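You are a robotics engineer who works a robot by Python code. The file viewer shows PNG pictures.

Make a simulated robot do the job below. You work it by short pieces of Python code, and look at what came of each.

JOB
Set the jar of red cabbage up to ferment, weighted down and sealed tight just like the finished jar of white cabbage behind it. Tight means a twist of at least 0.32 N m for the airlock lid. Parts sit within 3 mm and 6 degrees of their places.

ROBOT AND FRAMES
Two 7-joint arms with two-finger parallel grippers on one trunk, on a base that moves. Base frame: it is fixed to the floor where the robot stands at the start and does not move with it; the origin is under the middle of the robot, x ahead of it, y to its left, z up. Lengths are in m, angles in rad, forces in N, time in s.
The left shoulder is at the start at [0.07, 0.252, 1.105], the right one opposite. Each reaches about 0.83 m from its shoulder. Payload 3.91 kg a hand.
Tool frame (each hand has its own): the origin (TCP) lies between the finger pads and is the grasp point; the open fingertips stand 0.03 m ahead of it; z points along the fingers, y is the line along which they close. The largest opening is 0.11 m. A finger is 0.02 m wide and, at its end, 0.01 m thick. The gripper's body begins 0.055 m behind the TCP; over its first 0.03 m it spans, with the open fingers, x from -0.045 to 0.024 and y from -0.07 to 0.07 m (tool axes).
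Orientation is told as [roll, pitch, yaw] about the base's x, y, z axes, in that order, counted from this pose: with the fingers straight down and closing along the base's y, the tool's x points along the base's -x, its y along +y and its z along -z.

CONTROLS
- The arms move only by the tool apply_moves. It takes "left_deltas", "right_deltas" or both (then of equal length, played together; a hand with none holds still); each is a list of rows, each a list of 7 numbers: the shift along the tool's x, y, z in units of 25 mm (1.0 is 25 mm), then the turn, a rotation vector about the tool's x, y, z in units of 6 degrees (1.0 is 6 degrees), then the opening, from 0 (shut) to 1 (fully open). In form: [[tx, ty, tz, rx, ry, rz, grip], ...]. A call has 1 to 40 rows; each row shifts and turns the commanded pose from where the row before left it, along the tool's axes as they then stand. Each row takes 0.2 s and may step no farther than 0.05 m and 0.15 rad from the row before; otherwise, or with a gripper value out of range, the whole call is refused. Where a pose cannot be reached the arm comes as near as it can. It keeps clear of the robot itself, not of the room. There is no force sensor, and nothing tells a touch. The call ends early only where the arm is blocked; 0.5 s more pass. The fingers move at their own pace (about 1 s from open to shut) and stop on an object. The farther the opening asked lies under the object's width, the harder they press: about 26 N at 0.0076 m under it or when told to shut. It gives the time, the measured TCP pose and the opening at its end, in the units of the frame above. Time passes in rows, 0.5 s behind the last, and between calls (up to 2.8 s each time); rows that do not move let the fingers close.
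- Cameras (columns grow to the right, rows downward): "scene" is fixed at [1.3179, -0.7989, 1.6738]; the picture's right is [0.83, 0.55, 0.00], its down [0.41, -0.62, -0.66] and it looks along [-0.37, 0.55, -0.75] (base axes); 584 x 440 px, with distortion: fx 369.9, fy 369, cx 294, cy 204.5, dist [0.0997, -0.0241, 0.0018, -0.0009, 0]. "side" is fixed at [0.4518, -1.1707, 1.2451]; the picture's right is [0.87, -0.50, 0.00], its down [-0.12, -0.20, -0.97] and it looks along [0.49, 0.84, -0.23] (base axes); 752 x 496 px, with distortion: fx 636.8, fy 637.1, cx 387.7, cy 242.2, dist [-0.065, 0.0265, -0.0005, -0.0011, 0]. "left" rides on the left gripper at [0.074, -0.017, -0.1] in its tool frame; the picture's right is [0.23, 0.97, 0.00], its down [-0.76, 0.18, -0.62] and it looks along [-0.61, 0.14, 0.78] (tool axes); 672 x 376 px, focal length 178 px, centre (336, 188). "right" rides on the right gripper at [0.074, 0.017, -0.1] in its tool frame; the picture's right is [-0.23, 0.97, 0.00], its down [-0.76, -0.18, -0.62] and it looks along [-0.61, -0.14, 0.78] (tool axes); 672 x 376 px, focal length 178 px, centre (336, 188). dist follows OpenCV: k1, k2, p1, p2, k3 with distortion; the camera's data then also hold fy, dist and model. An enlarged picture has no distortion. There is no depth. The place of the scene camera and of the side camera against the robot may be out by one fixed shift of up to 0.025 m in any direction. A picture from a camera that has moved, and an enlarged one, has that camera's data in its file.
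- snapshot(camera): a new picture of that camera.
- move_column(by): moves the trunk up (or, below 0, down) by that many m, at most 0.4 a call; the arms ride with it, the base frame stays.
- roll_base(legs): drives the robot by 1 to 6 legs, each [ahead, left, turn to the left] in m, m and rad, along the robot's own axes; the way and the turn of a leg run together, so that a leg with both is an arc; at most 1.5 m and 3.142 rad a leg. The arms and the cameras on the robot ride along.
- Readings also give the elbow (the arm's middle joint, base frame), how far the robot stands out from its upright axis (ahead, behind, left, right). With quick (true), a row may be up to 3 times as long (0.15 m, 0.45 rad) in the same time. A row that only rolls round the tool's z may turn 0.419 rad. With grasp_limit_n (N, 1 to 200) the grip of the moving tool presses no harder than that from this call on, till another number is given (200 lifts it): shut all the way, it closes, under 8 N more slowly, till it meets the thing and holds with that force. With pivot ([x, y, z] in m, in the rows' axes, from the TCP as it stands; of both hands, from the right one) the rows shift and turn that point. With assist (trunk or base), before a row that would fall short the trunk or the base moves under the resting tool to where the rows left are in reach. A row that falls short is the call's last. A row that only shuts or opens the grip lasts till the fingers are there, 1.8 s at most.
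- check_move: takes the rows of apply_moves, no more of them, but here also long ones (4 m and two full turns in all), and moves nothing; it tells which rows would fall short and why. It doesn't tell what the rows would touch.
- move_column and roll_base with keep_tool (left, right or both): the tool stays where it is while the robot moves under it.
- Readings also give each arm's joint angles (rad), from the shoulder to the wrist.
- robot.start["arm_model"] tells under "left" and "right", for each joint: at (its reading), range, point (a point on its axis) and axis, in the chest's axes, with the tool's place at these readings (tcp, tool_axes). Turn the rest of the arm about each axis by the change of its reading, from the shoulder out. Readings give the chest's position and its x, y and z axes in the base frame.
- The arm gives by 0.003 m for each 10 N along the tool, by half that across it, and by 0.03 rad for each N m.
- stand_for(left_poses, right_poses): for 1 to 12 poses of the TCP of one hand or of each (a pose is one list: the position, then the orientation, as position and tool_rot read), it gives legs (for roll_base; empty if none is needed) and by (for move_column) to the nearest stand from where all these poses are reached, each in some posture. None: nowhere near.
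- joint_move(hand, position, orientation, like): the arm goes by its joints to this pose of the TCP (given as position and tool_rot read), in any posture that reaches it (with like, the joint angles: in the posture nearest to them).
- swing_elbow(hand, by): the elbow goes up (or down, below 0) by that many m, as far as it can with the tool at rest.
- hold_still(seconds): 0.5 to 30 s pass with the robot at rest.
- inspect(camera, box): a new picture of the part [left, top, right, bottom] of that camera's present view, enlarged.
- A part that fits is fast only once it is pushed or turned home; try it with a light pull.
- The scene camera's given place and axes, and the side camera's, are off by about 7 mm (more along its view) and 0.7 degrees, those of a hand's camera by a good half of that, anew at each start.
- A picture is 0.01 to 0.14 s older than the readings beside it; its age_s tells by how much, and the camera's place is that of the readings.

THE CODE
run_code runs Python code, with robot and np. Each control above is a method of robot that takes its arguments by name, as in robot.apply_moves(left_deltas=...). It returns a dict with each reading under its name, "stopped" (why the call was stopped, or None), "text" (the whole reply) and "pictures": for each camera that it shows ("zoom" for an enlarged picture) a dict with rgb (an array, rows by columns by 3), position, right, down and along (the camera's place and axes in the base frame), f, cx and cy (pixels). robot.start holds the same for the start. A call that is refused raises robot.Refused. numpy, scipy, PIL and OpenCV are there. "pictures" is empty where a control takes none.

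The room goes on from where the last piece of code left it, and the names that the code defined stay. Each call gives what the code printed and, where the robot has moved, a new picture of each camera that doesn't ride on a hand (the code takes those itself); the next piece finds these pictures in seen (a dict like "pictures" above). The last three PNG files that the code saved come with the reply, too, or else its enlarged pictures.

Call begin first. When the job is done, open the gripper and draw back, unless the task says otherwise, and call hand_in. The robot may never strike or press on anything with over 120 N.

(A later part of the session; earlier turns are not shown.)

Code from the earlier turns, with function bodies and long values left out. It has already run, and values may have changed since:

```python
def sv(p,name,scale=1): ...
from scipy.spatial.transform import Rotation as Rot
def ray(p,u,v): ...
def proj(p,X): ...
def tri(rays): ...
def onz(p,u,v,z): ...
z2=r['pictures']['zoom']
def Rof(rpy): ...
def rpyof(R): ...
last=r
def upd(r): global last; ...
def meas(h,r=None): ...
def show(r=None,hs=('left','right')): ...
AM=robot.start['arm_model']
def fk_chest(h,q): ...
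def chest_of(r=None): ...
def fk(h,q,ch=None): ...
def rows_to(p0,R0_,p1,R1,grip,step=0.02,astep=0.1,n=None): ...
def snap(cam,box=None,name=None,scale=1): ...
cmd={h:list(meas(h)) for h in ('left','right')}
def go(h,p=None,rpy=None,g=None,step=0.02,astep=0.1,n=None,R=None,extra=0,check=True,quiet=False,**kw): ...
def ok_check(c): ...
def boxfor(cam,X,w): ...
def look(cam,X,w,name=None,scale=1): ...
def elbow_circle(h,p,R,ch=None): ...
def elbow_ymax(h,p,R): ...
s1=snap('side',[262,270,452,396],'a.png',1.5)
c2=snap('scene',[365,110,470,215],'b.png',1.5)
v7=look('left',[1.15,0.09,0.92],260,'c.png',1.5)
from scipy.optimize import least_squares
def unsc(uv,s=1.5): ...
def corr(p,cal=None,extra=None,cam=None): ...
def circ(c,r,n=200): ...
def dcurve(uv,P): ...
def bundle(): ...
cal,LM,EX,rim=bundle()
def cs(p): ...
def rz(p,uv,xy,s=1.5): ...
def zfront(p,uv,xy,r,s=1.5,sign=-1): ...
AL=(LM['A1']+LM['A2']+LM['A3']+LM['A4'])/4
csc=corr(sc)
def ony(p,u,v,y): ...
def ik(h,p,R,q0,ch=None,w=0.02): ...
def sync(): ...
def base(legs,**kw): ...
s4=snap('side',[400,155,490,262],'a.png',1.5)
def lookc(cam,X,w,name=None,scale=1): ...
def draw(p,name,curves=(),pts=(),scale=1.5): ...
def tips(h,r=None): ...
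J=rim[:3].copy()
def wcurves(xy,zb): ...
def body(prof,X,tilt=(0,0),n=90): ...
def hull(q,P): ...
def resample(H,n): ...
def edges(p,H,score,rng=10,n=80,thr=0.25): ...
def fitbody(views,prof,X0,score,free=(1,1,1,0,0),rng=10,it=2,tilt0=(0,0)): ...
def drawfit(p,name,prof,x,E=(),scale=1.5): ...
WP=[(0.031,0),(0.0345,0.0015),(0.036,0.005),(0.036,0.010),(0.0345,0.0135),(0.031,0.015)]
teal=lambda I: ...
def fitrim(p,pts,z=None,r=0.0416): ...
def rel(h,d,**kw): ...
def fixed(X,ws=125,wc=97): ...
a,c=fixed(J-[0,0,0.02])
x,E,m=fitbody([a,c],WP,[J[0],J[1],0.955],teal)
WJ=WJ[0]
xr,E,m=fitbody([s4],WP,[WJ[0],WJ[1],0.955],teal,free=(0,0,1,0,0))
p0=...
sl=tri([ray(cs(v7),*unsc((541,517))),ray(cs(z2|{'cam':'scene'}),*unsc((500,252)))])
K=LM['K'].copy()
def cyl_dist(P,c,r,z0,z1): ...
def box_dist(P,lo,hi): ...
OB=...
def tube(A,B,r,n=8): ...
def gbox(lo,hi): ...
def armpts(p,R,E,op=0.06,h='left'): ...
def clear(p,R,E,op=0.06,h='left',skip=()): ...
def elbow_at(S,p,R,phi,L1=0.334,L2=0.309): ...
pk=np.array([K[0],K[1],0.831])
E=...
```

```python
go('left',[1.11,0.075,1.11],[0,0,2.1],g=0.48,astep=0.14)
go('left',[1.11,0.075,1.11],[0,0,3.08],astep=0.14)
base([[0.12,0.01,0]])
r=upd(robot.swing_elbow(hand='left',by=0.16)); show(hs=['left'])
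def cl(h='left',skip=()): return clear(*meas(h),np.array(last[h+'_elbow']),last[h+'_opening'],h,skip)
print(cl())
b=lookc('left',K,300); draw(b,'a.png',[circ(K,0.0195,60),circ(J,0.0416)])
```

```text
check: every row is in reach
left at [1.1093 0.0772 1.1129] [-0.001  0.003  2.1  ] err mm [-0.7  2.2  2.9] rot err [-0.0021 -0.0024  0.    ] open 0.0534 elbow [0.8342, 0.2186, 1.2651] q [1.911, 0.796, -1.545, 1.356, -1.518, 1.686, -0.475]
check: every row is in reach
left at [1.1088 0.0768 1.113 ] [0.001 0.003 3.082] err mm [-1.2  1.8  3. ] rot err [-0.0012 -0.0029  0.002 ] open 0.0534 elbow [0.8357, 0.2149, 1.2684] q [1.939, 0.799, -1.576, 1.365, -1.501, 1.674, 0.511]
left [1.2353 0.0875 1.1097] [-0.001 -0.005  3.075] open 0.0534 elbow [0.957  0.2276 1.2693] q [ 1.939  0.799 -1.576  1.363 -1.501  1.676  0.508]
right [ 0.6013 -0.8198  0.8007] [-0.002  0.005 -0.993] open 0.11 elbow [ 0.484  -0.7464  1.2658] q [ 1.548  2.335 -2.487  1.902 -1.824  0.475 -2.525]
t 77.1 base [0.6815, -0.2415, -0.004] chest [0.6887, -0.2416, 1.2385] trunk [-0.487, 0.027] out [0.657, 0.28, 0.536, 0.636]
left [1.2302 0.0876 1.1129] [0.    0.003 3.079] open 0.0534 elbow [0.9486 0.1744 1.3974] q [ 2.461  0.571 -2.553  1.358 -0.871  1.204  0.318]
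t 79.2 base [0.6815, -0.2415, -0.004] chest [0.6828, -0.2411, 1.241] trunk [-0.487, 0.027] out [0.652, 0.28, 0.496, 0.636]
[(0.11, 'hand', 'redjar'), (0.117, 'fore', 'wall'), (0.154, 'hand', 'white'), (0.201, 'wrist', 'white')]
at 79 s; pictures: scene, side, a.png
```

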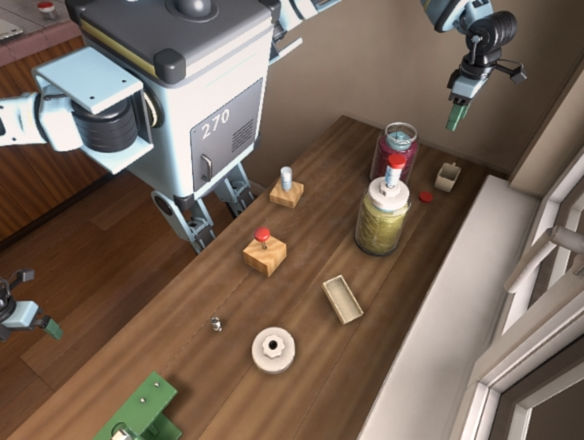

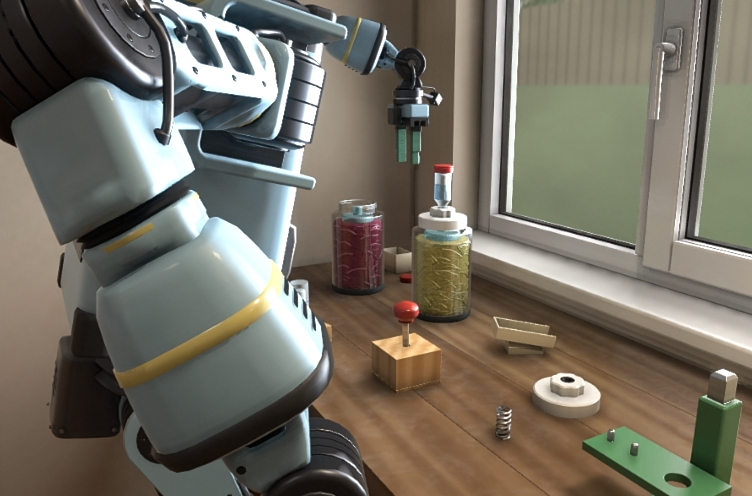

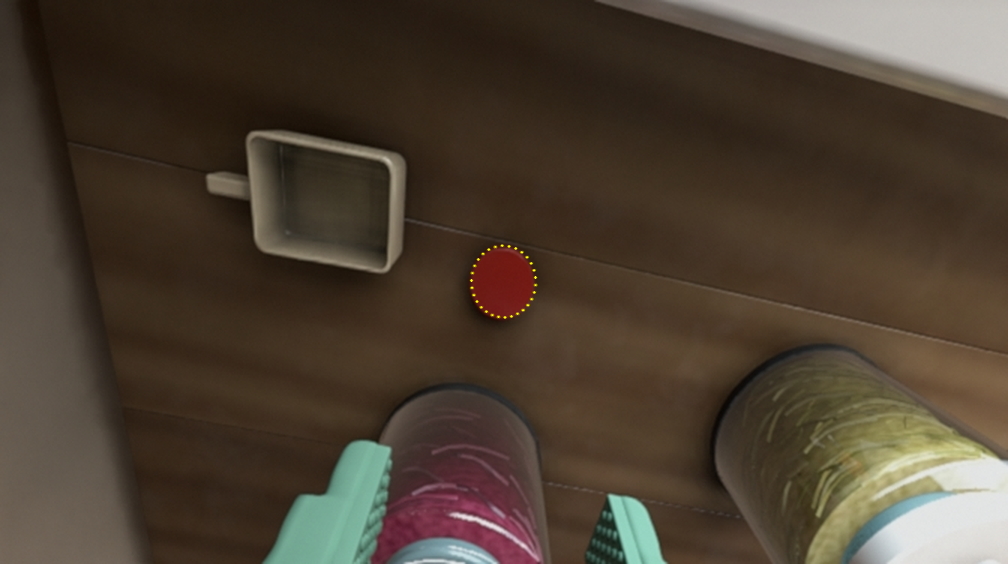

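```python
sync()
def ik3(h,p,R,q0,q3):
    lo,hi=np.array(AM[h]['range']).T
    def f(q):
        pp,RR,_=fk(h,q); return np.concatenate([(pp-p)*10,Rot.from_matrix(RR@R.T).as_rotvec()*3,[q[2]-q3]])
    s=least_squares(f,np.clip(q0,lo+1e-3,hi-1e-3),bounds=(lo,hi)); return s.x
RK=Rof([0,0,3.08])
for z in (0.95,0.88,0.831):
    for q3 in (-2.55,-2.3,-2.0):
        q=ik3('left',np.array([K[0],K[1],z]),RK,np.array(last['left_joint angles']),q3); E=fk('left',q)[2][3]
        print(z,q3,E,clear(np.array([K[0],K[1],z]),RK,E,0.053))
go('left',[K[0]+0.004,K[1],1.03],R=RK); print(cl())
go('left',[K[0]+0.004,K[1],0.95],R=RK); print(cl())
a=lookc('side',[1.17,0.09,1.03],260,'a.png',1.5); c=lookc('scene',[1.17,0.09,1.0],200,'b.png',1.5)
```

```text
0.95 -2.55 [0.9882 0.1694 1.31  ] [(0.033, 'hand', 'redjar'), (0.064, 'wrist', 'redjar'), (0.067, 'hand', 'cup'), (0.097, 'hand', 'white')]
0.95 -2.3 [0.9793 0.1944 1.2799] [(0.033, 'hand', 'redjar'), (0.064, 'wrist', 'redjar'), (0.067, 'hand', 'cup'), (0.095, 'fore', 'wall')]
0.95 -2.0 [0.97   0.2123 1.2426] [(0.033, 'hand', 'redjar'), (0.064, 'wrist', 'redjar'), (0.067, 'hand', 'cup'), (0.076, 'fore', 'wall')]
0.88 -2.55 [1.0027 0.1568 1.2643] [(0.016, 'wrist', 'redjar'), (0.017, 'hand', 'cup'), (0.021, 'hand', 'redjar'), (0.057, 'fore', 'redjar')]
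0.88 -2.3 [0.9911 0.1808 1.238 ] [(0.016, 'wrist', 'redjar'), (0.017, 'hand', 'cup'), (0.021, 'hand', 'redjar'), (0.047, 'fore', 'redjar')]
0.88 -2.0 [0.9781 0.1985 1.2043] [(0.016, 'wrist', 'redjar'), (0.017, 'hand', 'cup'), (0.021, 'hand', 'redjar'), (0.036, 'fore', 'redjar')]
0.831 -2.55 [1.0099 0.1437 1.2277] [(0.013, 'fore', 'redjar'), (0.016, 'wrist', 'redjar'), (0.017, 'hand', 'cup'), (0.021, 'hand', 'redjar')]
0.831 -2.3 [0.9976 0.1663 1.2051] [(0.004, 'fore', 'redjar'), (0.016, 'wrist', 'redjar'), (0.017, 'hand', 'cup'), (0.021, 'hand', 'redjar')]
0.831 -2.0 [0.983  0.1834 1.1752] [(-0.004, 'fore', 'redjar'), (0.012, 'wrist', 'redjar'), (0.017, 'hand', 'cup'), (0.021, 'hand', 'redjar')]
check: every row is in reach
left at [1.2348 0.0828 1.0302] [ 0.    -0.002  3.077] err mm [-0.405 -1.298  0.2  ] rot err [ 0.0001  0.002  -0.003 ] open 0.0534 elbow [0.9662, 0.202, 1.313] q [2.189, 0.682, -2.265, 1.361, -1.169, 1.215, 0.445]
[(0.064, 'hand', 'redjar'), (0.086, 'fore', 'wall'), (0.127, 'hand', 'white'), (0.14, 'wrist', 'redjar')]
check: every row is in reach
left at [1.2343 0.0854 0.9487] [ 0.    -0.002  3.077] err mm [-0.905  1.302 -1.3  ] rot err [ 0.0001  0.002  -0.003 ] open 0.0534 elbow [0.9778, 0.2011, 1.2573] q [1.963, 0.696, -2.149, 1.311, -1.314, 1.147, 0.464]
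[(0.034, 'hand', 'redjar'), (0.064, 'wrist', 'redjar'), (0.066, 'hand', 'cup'), (0.088, 'fore', 'wall')]
at 82 s; pictures: scene, side, a.png, b.png
```

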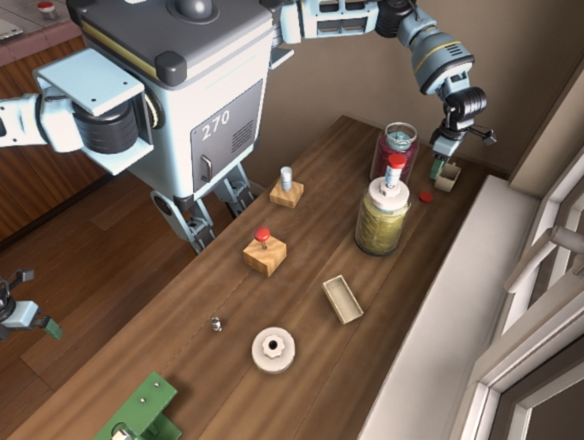

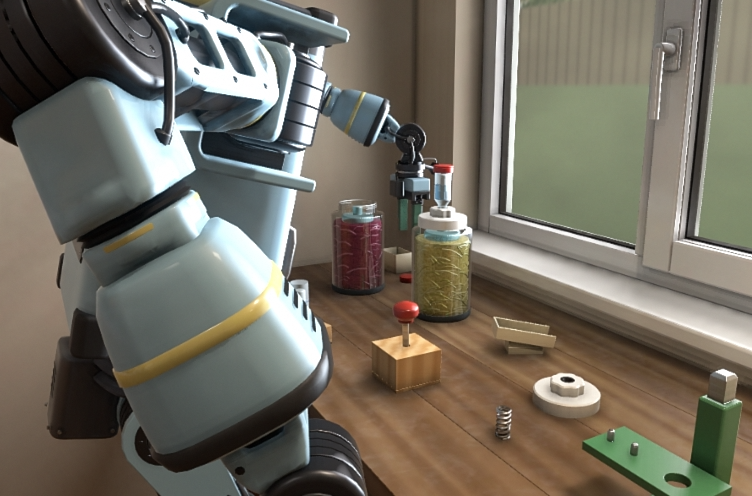

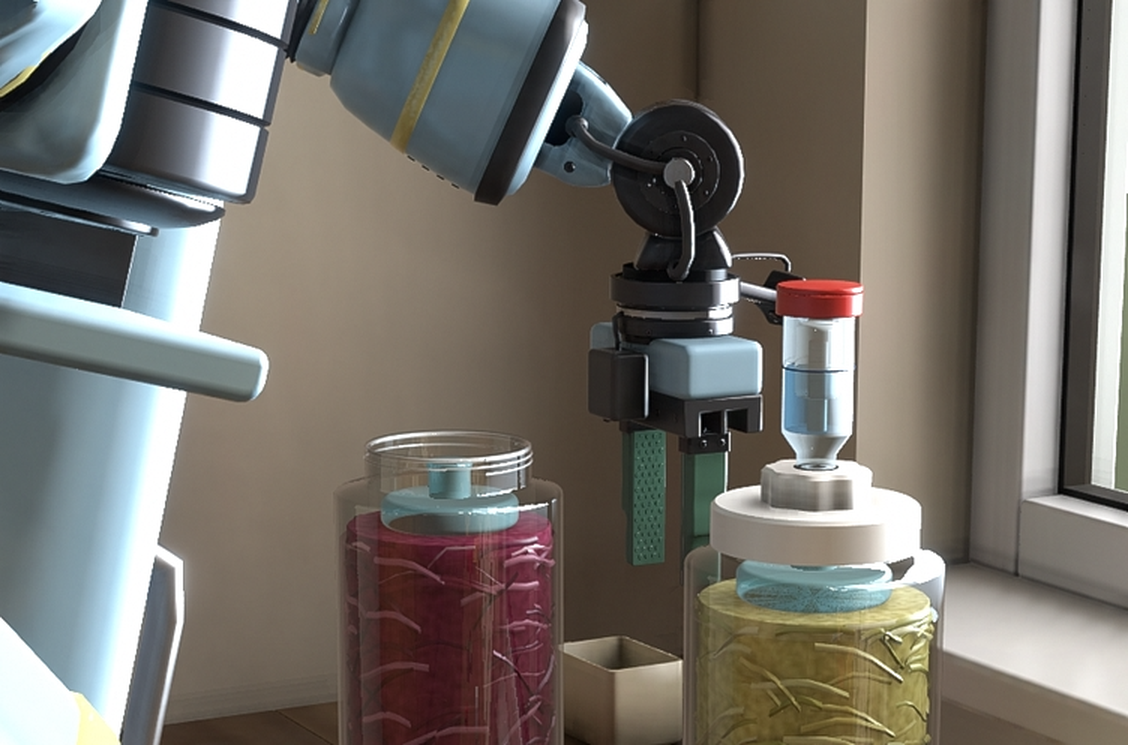

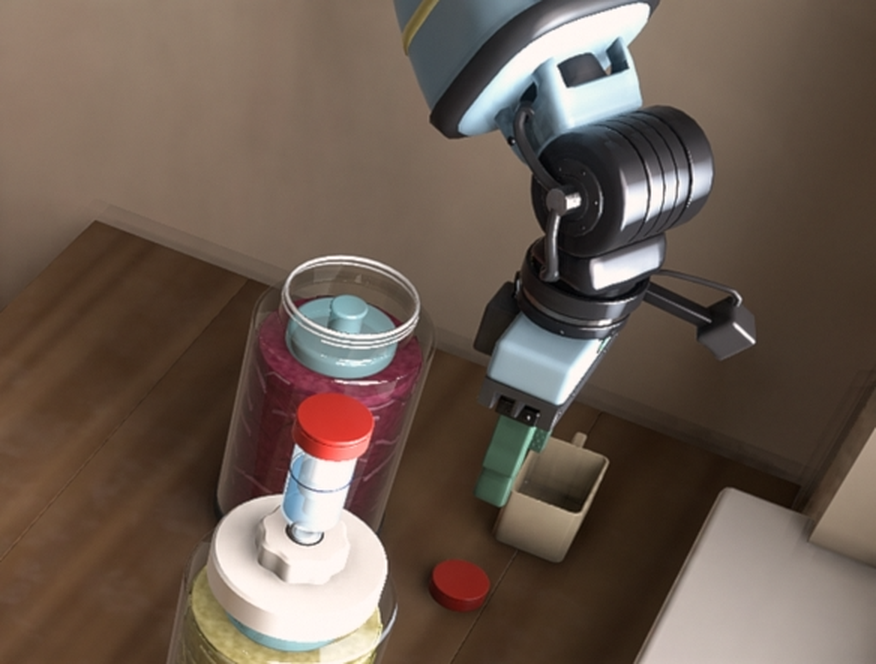

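```python
def ik3c(h,p,R,q0,q3,ch):
    lo,hi=np.array(AM[h]['range']).T
    def f(q):
        pp,RR,_=fk(h,q,ch); return np.concatenate([(pp-p)*10,Rot.from_matrix(RR@R.T).as_rotvec()*3,[q[2]-q3]])
    s=least_squares(f,np.clip(q0,lo+1e-3,hi-1e-3),bounds=(lo,hi)); return s.x,np.linalg.norm(s.fun)
cp,cR=chest_of()
for dx,dy in ((0,0),(0.03,0),(0.03,0.08),(0.03,-0.03)):
  for lean in (0,0.15,0.3):
    for roll in (0,0.2):
      R=Rot.from_rotvec([roll,lean,0]).as_matrix()@RK; ch=(cp+[dx,dy,0],cR)
      tip=np.array([K[0],K[1],0.805]); p=tip-0.026*R[:,2]
      q,e=ik3c('left',p,R,np.array(last['left_joint angles']),-2.1,ch); E=fk('left',q,ch)[2][3]
      print(dx,dy,lean,roll,round(e,3),'q4',round(q[3],2),E,clear(p,R,E,0.053)[:3])
```

```text
0 0 0 0 0.0 q4 1.13 [0.9879 0.1805 1.1846] [(-0.001, 'fore', 'redjar'), (0.014, 'wrist', 'redjar'), (0.017, 'hand', 'cup')]
0 0 0 0.2 0.0 q4 1.15 [0.9989 0.1598 1.1817] [(0.002, 'fore', 'redjar'), (0.015, 'wrist', 'redjar'), (0.017, 'hand', 'cup')]
0 0 0.15 0 0.0 q4 0.9 [1.0031 0.1473 1.1717] [(0.007, 'fore', 'redjar'), (0.017, 'hand', 'cup'), (0.03, 'hand', 'sill')]
0 0 0.15 0.2 0.0 q4 0.92 [1.0109 0.1278 1.1694] [(0.007, 'fore', 'redjar'), (0.017, 'hand', 'cup'), (0.028, 'hand', 'sill')]
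0 0 0.3 0 0.0 q4 0.5 [1.0157 0.0923 1.1422] [(0.003, 'fore', 'redjar'), (0.011, 'hand', 'sill'), (0.017, 'hand', 'cup')]
0 0 0.3 0.2 0.0 q4 0.55 [1.0195 0.0766 1.1425] [(0.009, 'fore', 'redjar'), (0.009, 'hand', 'sill'), (0.017, 'hand', 'cup')]
0.03 0 0 0 0.0 q4 1.31 [1.0032 0.2043 1.1907] [(0.001, 'fore', 'redjar'), (0.016, 'wrist', 'redjar'), (0.017, 'hand', 'cup')]
0.03 0 0 0.2 0.0 q4 1.32 [1.0168 0.1831 1.1873] [(0.001, 'fore', 'redjar'), (0.017, 'hand', 'cup'), (0.017, 'wrist', 'redjar')]
0.03 0 0.15 0 0.0 q4 1.11 [1.0193 0.1776 1.1824] [(0.011, 'fore', 'redjar'), (0.017, 'hand', 'cup'), (0.03, 'hand', 'sill')]
0.03 0 0.15 0.2 0.0 q4 1.13 [1.0299 0.1573 1.1795] [(0.012, 'fore', 'redjar'), (0.017, 'hand', 'cup'), (0.028, 'hand', 'sill')]
0.03 0 0.3 0 0.0 q4 0.86 [1.0342 0.1421 1.1657] [(0.011, 'hand', 'sill'), (0.017, 'fore', 'redjar'), (0.017, 'hand', 'cup')]
0.03 0 0.3 0.2 0.0 q4 0.88 [1.0414 0.1232 1.1636] [(0.009, 'hand', 'sill'), (0.014, 'fore', 'redjar'), (0.017, 'hand', 'cup')]
0.03 0.08 0 0 0.0 q4 1.34 [1.0279 0.2442 1.1891] [(0.004, 'fore', 'redjar'), (0.016, 'wrist', 'redjar'), (0.017, 'hand', 'cup')]
0.03 0.08 0 0.2 0.0 q4 1.31 [1.0403 0.2162 1.1846] [(0.001, 'fore', 'redjar'), (0.017, 'hand', 'cup'), (0.019, 'wrist', 'redjar')]
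0.03 0.08 0.15 0 0.0 q4 1.15 [1.0387 0.2189 1.1815] [(0.016, 'fore', 'redjar'), (0.017, 'hand', 'cup'), (0.03, 'hand', 'sill')]
0.03 0.08 0.15 0.2 0.0 q4 1.12 [1.0481 0.1915 1.1768] [(0.014, 'fore', 'redjar'), (0.017, 'hand', 'cup'), (0.028, 'hand', 'sill')]
0.03 0.08 0.3 0 0.0 q4 0.9 [1.0479 0.1854 1.1659] [(0.011, 'hand', 'sill'), (0.017, 'hand', 'cup'), (0.021, 'fore', 'redjar')]
0.03 0.08 0.3 0.2 0.0 q4 0.87 [1.0538 0.1585 1.1608] [(0.009, 'hand', 'sill'), (0.016, 'fore', 'redjar'), (0.017, 'hand', 'cup')]
0.03 -0.03 0 0 0.0 q4 1.28 [0.9944 0.1859 1.1907] [(0.001, 'fore', 'redjar'), (0.016, 'wrist', 'redjar'), (0.017, 'hand', 'cup')]
0.03 -0.03 0 0.2 0.0 q4 1.31 [1.0076 0.1674 1.1879] [(0.002, 'fore', 'redjar'), (0.016, 'wrist', 'redjar'), (0.017, 'hand', 'cup')]
0.03 -0.03 0.15 0 0.0 q4 1.08 [1.0124 0.1586 1.1818] [(0.009, 'fore', 'redjar'), (0.017, 'hand', 'cup'), (0.03, 'hand', 'sill')]
0.03 -0.03 0.15 0.2 0.0 q4 1.11 [1.0226 0.141  1.1798] [(0.012, 'fore', 'redjar'), (0.017, 'hand', 'cup'), (0.028, 'hand', 'sill')]
0.03 -0.03 0.3 0 0.0 q4 0.82 [1.0294 0.1215 1.164 ] [(0.011, 'hand', 'sill'), (0.014, 'fore', 'redjar'), (0.017, 'hand', 'cup')]
0.03 -0.03 0.3 0.2 0.0 q4 0.86 [1.0363 0.106  1.1632] [(0.009, 'hand', 'sill'), (0.014, 'fore', 'redjar'), (0.017, 'hand', 'cup')]
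at 82 s; pictures: none, as the robot has not moved
```

```python
def base(legs,**kw):
    r=upd(robot.roll_base(legs=legs,**kw)); r=upd(robot.hold_still(seconds=1.5)); sync(); show()
base([[0.025,0.01,0]])
RK=Rot.from_rotvec([0,0.18,0]).as_matrix()@Rof([0,0,3.08])
def tcp_for(tip,R): return np.array(tip)-0.03*R[:,2]
go('left',tcp_for([K[0]+0.004,K[1],0.92],RK),R=RK); print(cl())
r=upd(robot.swing_elbow(hand='left',by=0.08)); print(cl())
go('left',tcp_for([K[0],K[1],0.845],RK),R=RK,step=0.03); print(cl())
r=upd(robot.swing_elbow(hand='left',by=0.08)); show(hs=['left']); print(cl())
a=lookc('side',[1.17,0.09,0.97],300,'a.png',1.5); c=lookc('scene',[1.19,0.09,0.92],170,'b.png',1.5)
b=lookc('left',K,240); draw(b,'c.png',[circ(K,0.0195,60)],tips('left'))
```

```text
left [1.2591 0.0932 0.9485] [ 0.    -0.002  3.077] open 0.0534 elbow [1.0002 0.2118 1.2596] q [ 1.963  0.695 -2.149  1.312 -1.314  1.147  0.468]
right [ 0.6217 -0.8095  0.8009] [ 0.005  0.003 -0.996] open 0.11 elbow [ 0.5104 -0.7341  1.267 ] q [ 1.545  2.335 -2.485  1.902 -1.819  0.471 -2.531]
t 84.7 base [0.701, -0.2306, -0.009] chest [0.7084, -0.231, 1.2381] trunk [-0.487, 0.028] out [0.657, 0.28, 0.524, 0.636]
check: every row is in reach
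left at [1.2399 0.0837 0.9485] [ 0.017 -0.18   3.076] err mm [-0.6759 -0.398  -1.0153] rot err [-0.0057  0.0007 -0.002 ] open 0.0534 elbow [1.0129, 0.1959, 1.2519] q [1.934, 0.639, -2.129, 1.222, -1.201, 1.314, 0.407]
[(0.051, 'hand', 'redjar'), (0.064, 'hand', 'cup'), (0.086, 'wrist', 'redjar'), (0.093, 'fore', 'wall')]
[(0.05, 'hand', 'redjar'), (0.064, 'hand', 'cup'), (0.085, 'wrist', 'redjar'), (0.1, 'hand', 'white')]
check: every row is in reach
left at [1.2375 0.0863 0.8742] [ 0.014 -0.179  3.078] err mm [ 0.9241  2.202  -0.3153] rot err [-0.0028 -0.0005 -0.0005] open 0.0534 elbow [1.0246, 0.1746, 1.2237] q [1.85, 0.559, -2.279, 1.131, -1.114, 1.136, 0.347]
[(0.015, 'hand', 'cup'), (0.038, 'hand', 'redjar'), (0.041, 'wrist', 'redjar'), (0.05, 'fore', 'redjar')]
left [1.2387 0.0854 0.8744] [ 0.011 -0.177  3.079] open 0.0534 elbow [1.038  0.1517 1.2478] q [ 1.948  0.459 -2.541  1.131 -0.867  1.021  0.265]
t 88.7 base [0.701, -0.2306, -0.009] chest [0.7099, -0.2317, 1.2385] trunk [-0.487, 0.028] out [0.654, 0.28, 0.46, 0.636]
[(0.016, 'hand', 'cup'), (0.039, 'hand', 'redjar'), (0.042, 'wrist', 'redjar'), (0.056, 'fore', 'redjar')]
at 89 s; pictures: scene, side, a.png, b.png, c.png
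```

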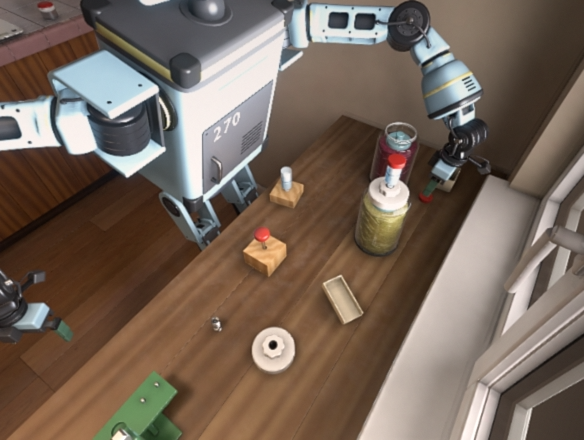

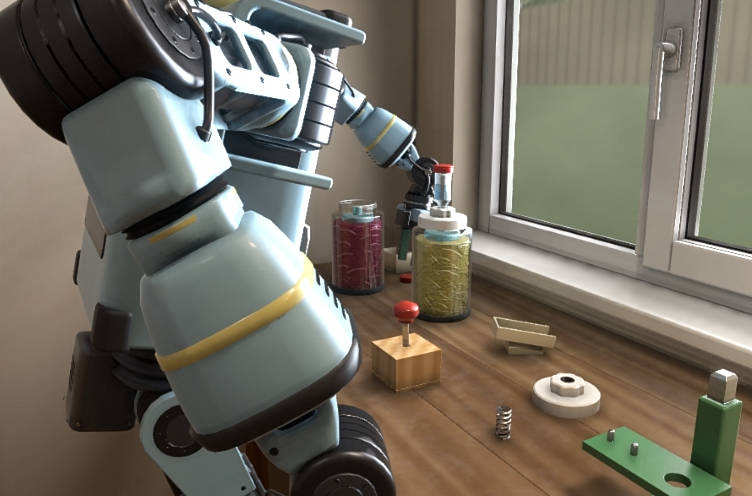

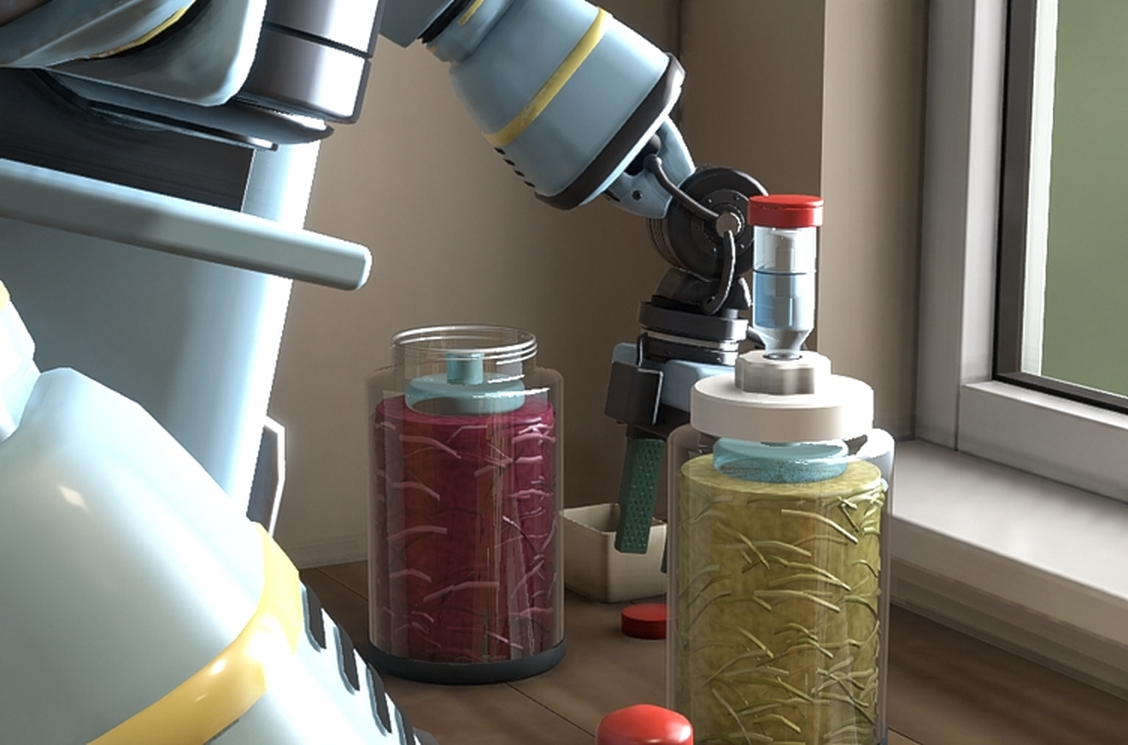

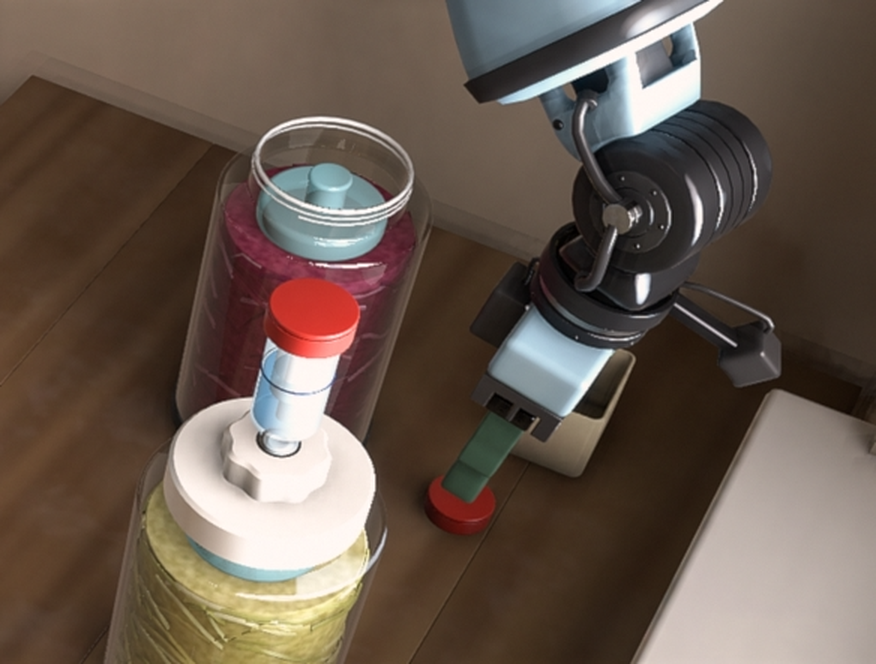

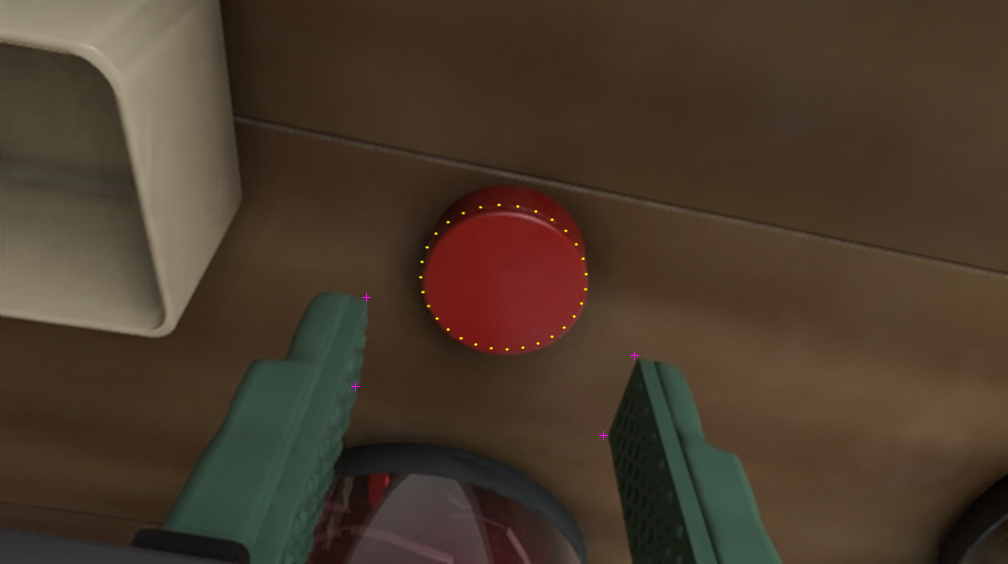

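```python
go('left',tcp_for([K[0]-0.0015,K[1]-0.0015,0.8027],RK),R=RK,step=0.011); print(cl())
a=lookc('side',[1.2,0.09,0.92],330,'a.png',1.5)
go('left',g=0.0,extra=3,grasp_limit_n=15); print(cl())
b=lookc('left',K,240); draw(b,'b.png',[circ(K,0.0195,60)],tips('left'))
c=lookc('scene',K,97,'c.png',1.5)
```

```text
check: every row is in reach
left at [1.2349 0.0832 0.832 ] [ 0.011 -0.177  3.079] err mm [-0.1759  0.602  -0.2153] rot err [ 0.     -0.0027 -0.    ] open 0.0534 elbow [1.0366, 0.1467, 1.2108] q [1.808, 0.457, -2.445, 1.044, -0.953, 1.014, 0.274]
[(0.018, 'hand', 'cup'), (0.022, 'fore', 'redjar'), (0.028, 'hand', 'sill'), (0.035, 'hand', 'redjar')]
check: every row is in reach
left at [1.235  0.0831 0.8319] [ 0.011 -0.177  3.079] err mm [-0.0759  0.502  -0.3153] rot err [ 0.     -0.0027 -0.    ] open 0.0382 elbow [1.0355, 0.1486, 1.2109] q [1.808, 0.457, -2.445, 1.044, -0.953, 1.014, 0.274]
[(0.022, 'fore', 'redjar'), (0.025, 'hand', 'cup'), (0.028, 'hand', 'sill'), (0.035, 'hand', 'redjar')]
at 92 s; pictures: scene, side, a.png, b.png, c.png
```

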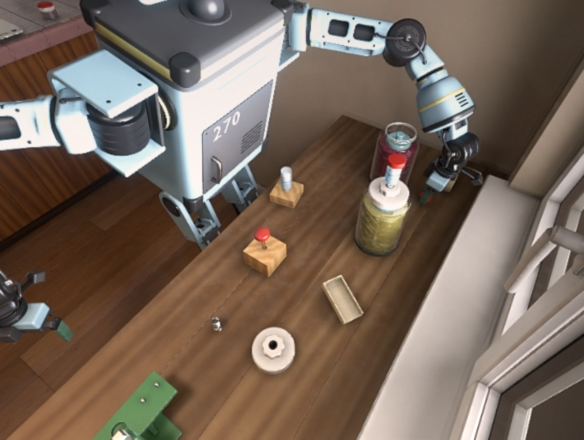

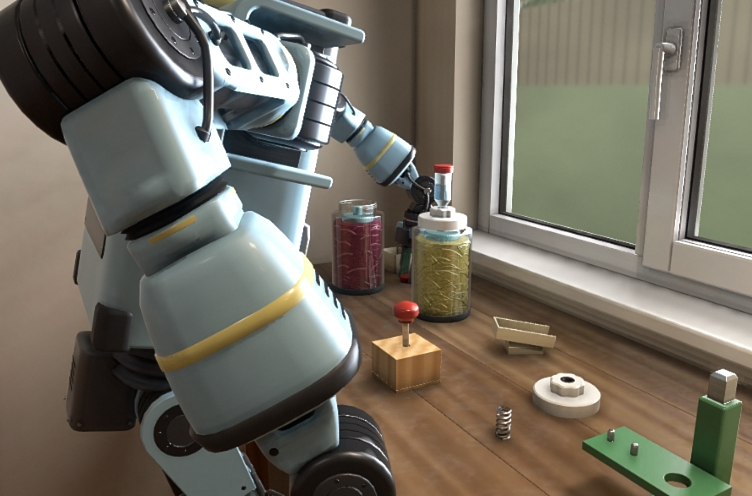

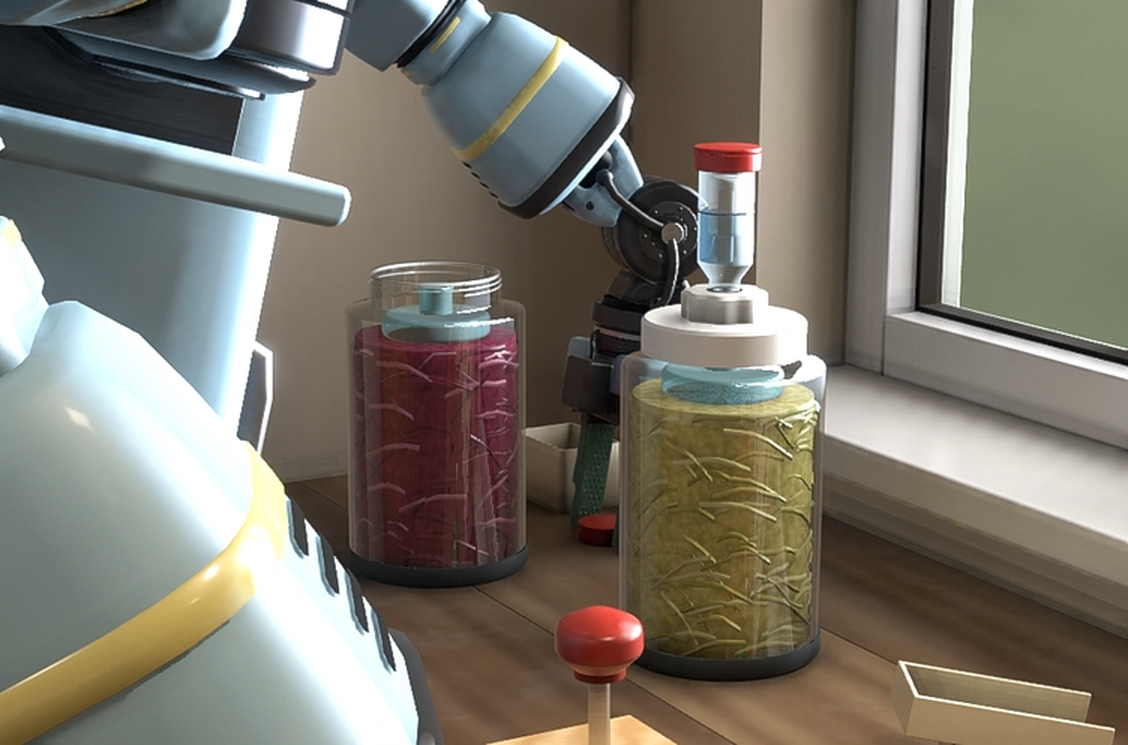

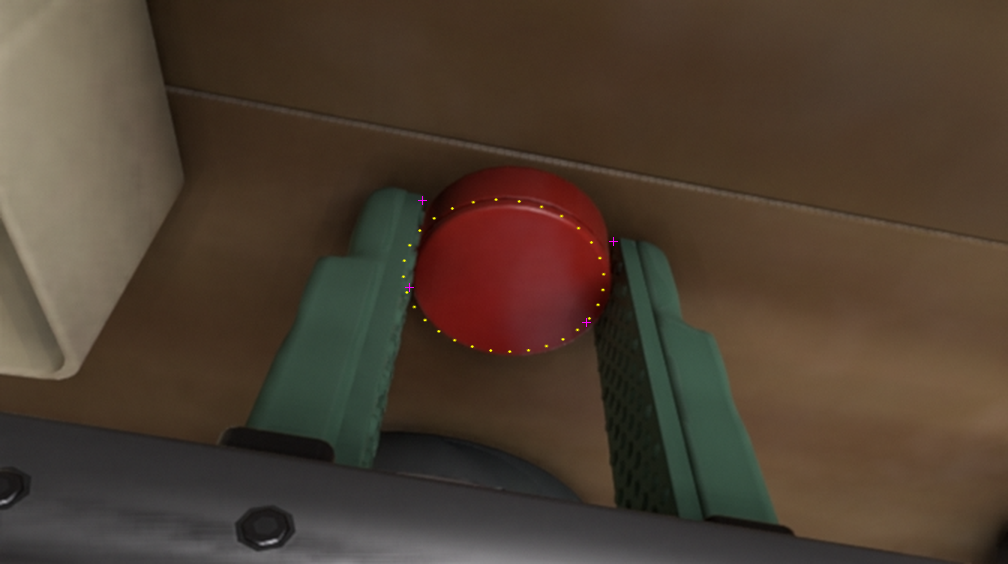

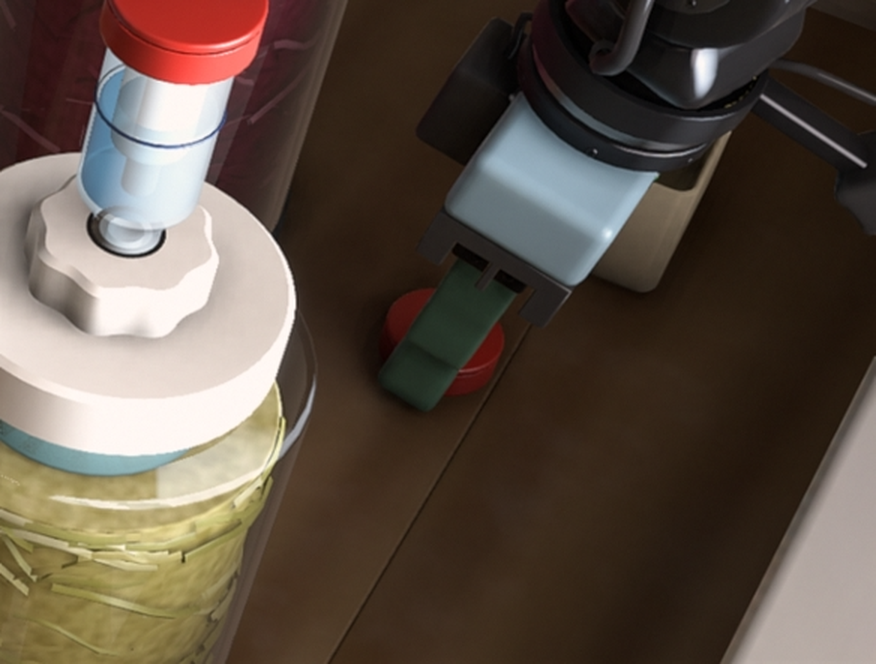

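```python
gk=cmd['left'][0].copy()
rel('left',[0.003,0,0.06],step=0.015); print(cl())
rel('left',[0.0,0,0.20],step=0.025); print(cl())
base([[-0.15,-0.02,0.009]])
K2=np.array([0.99,-0.14]); RK2=Rot.from_rotvec([0,0,-1.5]).as_matrix()@RK
pk2=tcp_for([K2[0],K2[1],0.8027],RK2)
print(clear(pk2,RK2,elbow_at(fk('left',last['left_joint angles'])[2][1],pk2,RK2,0.1)[0],0.053))
go('left',[1.0,-0.06,1.10],R=RK2,astep=0.12); print(cl())
b=lookc('left',[K2[0],K2[1],0.8],400,'a.png',1.5)
```

```text
check: every row is in reach
left at [1.239  0.0837 0.8928] [ 0.011 -0.177  3.079] err mm [0.9241 1.102  0.5847] rot err [ 0.     -0.0027 -0.    ] open 0.0382 elbow [1.0215, 0.178, 1.2385] q [1.885, 0.567, -2.276, 1.164, -1.119, 1.161, 0.368]
[(0.026, 'hand', 'cup'), (0.039, 'hand', 'redjar'), (0.049, 'wrist', 'redjar'), (0.064, 'fore', 'redjar')]
check: every row is in reach
left at [1.2392 0.0832 1.0924] [ 0.011 -0.177  3.079] err mm [1.1241 0.602  0.1847] rot err [ 0.     -0.0027 -0.    ] open 0.0382 elbow [0.9914, 0.2064, 1.3231] q [2.204, 0.668, -2.119, 1.285, -1.105, 1.545, 0.431]
[(0.082, 'fore', 'wall'), (0.1, 'hand', 'redjar'), (0.15, 'hand', 'white'), (0.195, 'wrist', 'white')]
left [1.0837 0.0694 1.0921] [ 0.012 -0.176  3.086] open 0.0382 elbow [0.8361 0.1875 1.3256] q [ 2.203  0.668 -2.119  1.286 -1.105  1.543  0.431]
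right [ 0.4742 -0.831   0.8004] [ 0.004  0.004 -0.987] open 0.11 elbow [ 0.3618 -0.7557  1.2661] q [ 1.545  2.335 -2.485  1.904 -1.819  0.469 -2.531]
t 98.5 base [0.5516, -0.2477, 0.003] chest [0.557, -0.2502, 1.2389] trunk [-0.487, 0.028] out [0.655, 0.28, 0.517, 0.636]
[(0.027, 'hand', 'airlock'), (0.047, 'hand', 'white'), (0.066, 'wrist', 'airlock'), (0.066, 'wrist', 'white')]
check: every row is in reach
left at [ 1.0002 -0.0619  1.0999] [ 0.013 -0.181  1.581] err mm [ 0.2 -1.9 -0.1] rot err [0.0013 0.0018 0.0023] open 0.0382 elbow [0.8418, 0.1645, 1.3465] q [2.269, 0.585, -1.986, 1.822, -1.307, 1.508, -0.433]
[(0.1, 'hand', 'white'), (0.127, 'fore', 'wall'), (0.133, 'hand', 'redjar'), (0.144, 'wrist', 'white')]
at 102 s; pictures: scene, side, a.png
```

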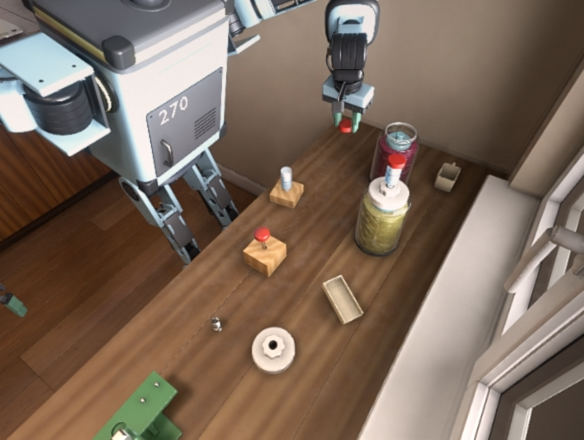

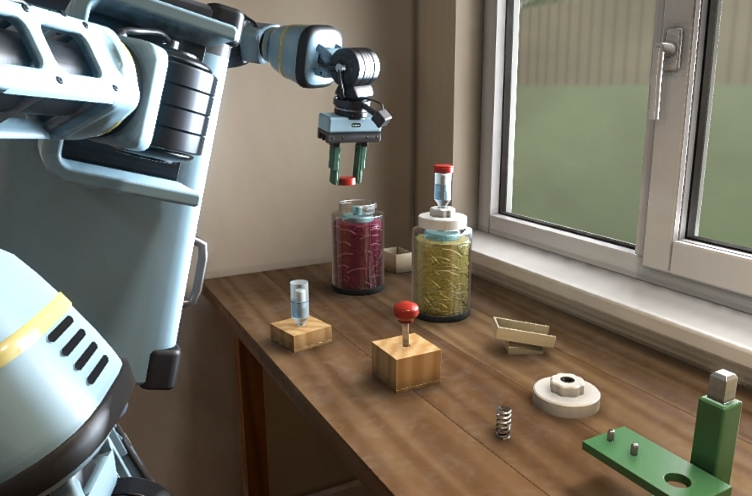

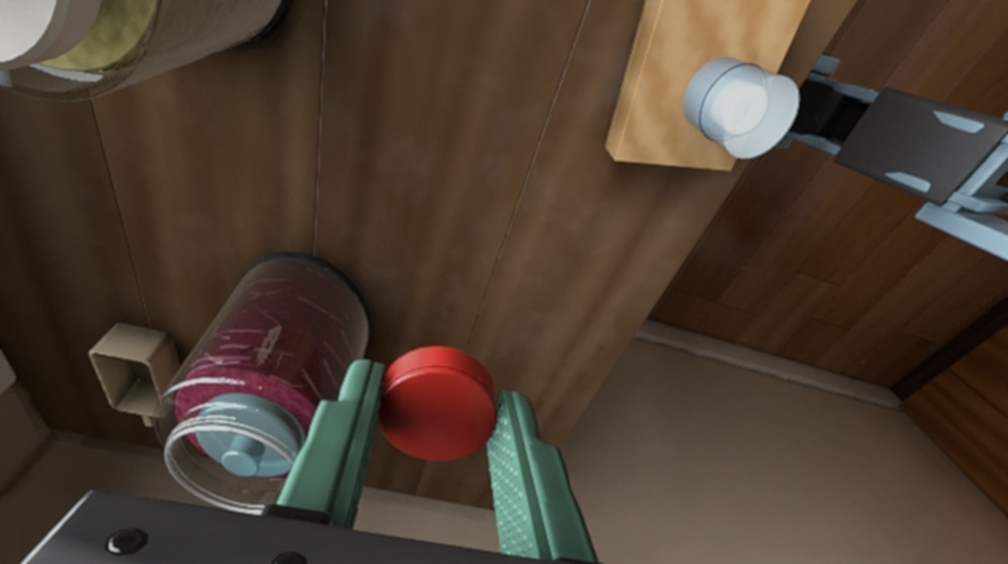

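```python
K2=np.array([0.995,-0.15]); pk2=tcp_for([K2[0],K2[1],0.8027],RK2)
go('left',pk2+[0,0,0.15],R=RK2,step=0.025); print(cl())
go('left',pk2+[0,0,0.02],R=RK2,step=0.02); print(cl())
go('left',pk2+[0,0,0.0],R=RK2,step=0.005,extra=1); print(cl())
a=lookc('side',[K2[0],K2[1],0.82],125,'a.png',1.5)
go('left',g=0.52,extra=3)
rel('left',[0,0,0.05],step=0.012)
go('left',[0.98,-0.17,1.10],[0,0,0.8],step=0.03,astep=0.12); print(cl())
c=lookc('scene',[K2[0],K2[1],0.81],97,'b.png',1.5)
```

```text
check: every row is in reach
left at [ 0.9957 -0.1549  0.9822] [ 0.011 -0.181  1.584] err mm [ 0.3201  0.4574 -0.0153] rot err [ 0.0013 -0.0002  0.005 ] open 0.0382 elbow [0.8965, 0.0754, 1.2865] q [2.023, 0.305, -2.035, 1.7, -1.44, 1.335, -0.239]
[(0.055, 'hand', 'white'), (0.09, 'hand', 'airlock'), (0.104, 'wrist', 'white'), (0.14, 'fore', 'white')]
check: every row is in reach
left at [ 0.996  -0.1568  0.85  ] [ 0.012 -0.179  1.58 ] err mm [ 0.6201 -1.4426 -2.2153] rot err [-0.0007  0.0008  0.0012] open 0.0382 elbow [0.9085, 0.0521, 1.2091] q [1.785, 0.22, -2.15, 1.531, -1.609, 1.162, -0.223]
[(0.04, 'hand', 'airlock'), (0.041, 'hand', 'white'), (0.062, 'wrist', 'white'), (0.082, 'wrist', 'airlock')]
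check: every row is in reach
left at [ 0.9961 -0.1562  0.8324] [ 0.012 -0.179  1.58 ] err mm [ 0.7201 -0.8426  0.1847] rot err [-0.0007  0.0008  0.0012] open 0.0382 elbow [0.9044, 0.0451, 1.1937] q [1.747, 0.206, -2.162, 1.491, -1.63, 1.141, -0.232]
[(0.04, 'hand', 'airlock'), (0.041, 'hand', 'white'), (0.062, 'wrist', 'white'), (0.072, 'hand', 'knob')]
check: every row is in reach
left at [ 0.9962 -0.1562  0.8323] [ 0.012 -0.179  1.58 ] err mm [ 0.8201 -0.8426  0.0847] rot err [-0.0007  0.0008  0.0012] open 0.0569 elbow [0.9044, 0.0451, 1.1937] q [1.747, 0.206, -2.162, 1.491, -1.63, 1.141, -0.232]
check: every row is in reach
left at [ 0.9948 -0.1561  0.8817] [ 0.012 -0.179  1.58 ] err mm [-0.5799 -0.7426 -0.5153] rot err [-0.0007  0.0008  0.0012] open 0.0569 elbow [0.9057, 0.0603, 1.226] q [1.841, 0.25, -2.117, 1.59, -1.583, 1.208, -0.22]
check: every row is in reach
left at [ 0.9802 -0.1727  1.1001] [0.005 0.    0.8  ] err mm [ 0.2 -2.7  0.1] rot err [0.0035 0.0036 0.    ] open 0.0569 elbow [0.8713, 0.1142, 1.3312] q [2.161, 0.428, -1.826, 1.805, -1.281, 1.403, -1.033]
[(0.111, 'hand', 'white'), (0.158, 'wrist', 'white'), (0.17, 'hand', 'airlock'), (0.185, 'fore', 'wall')]
at 111 s; pictures: scene, side, a.png, b.png
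```

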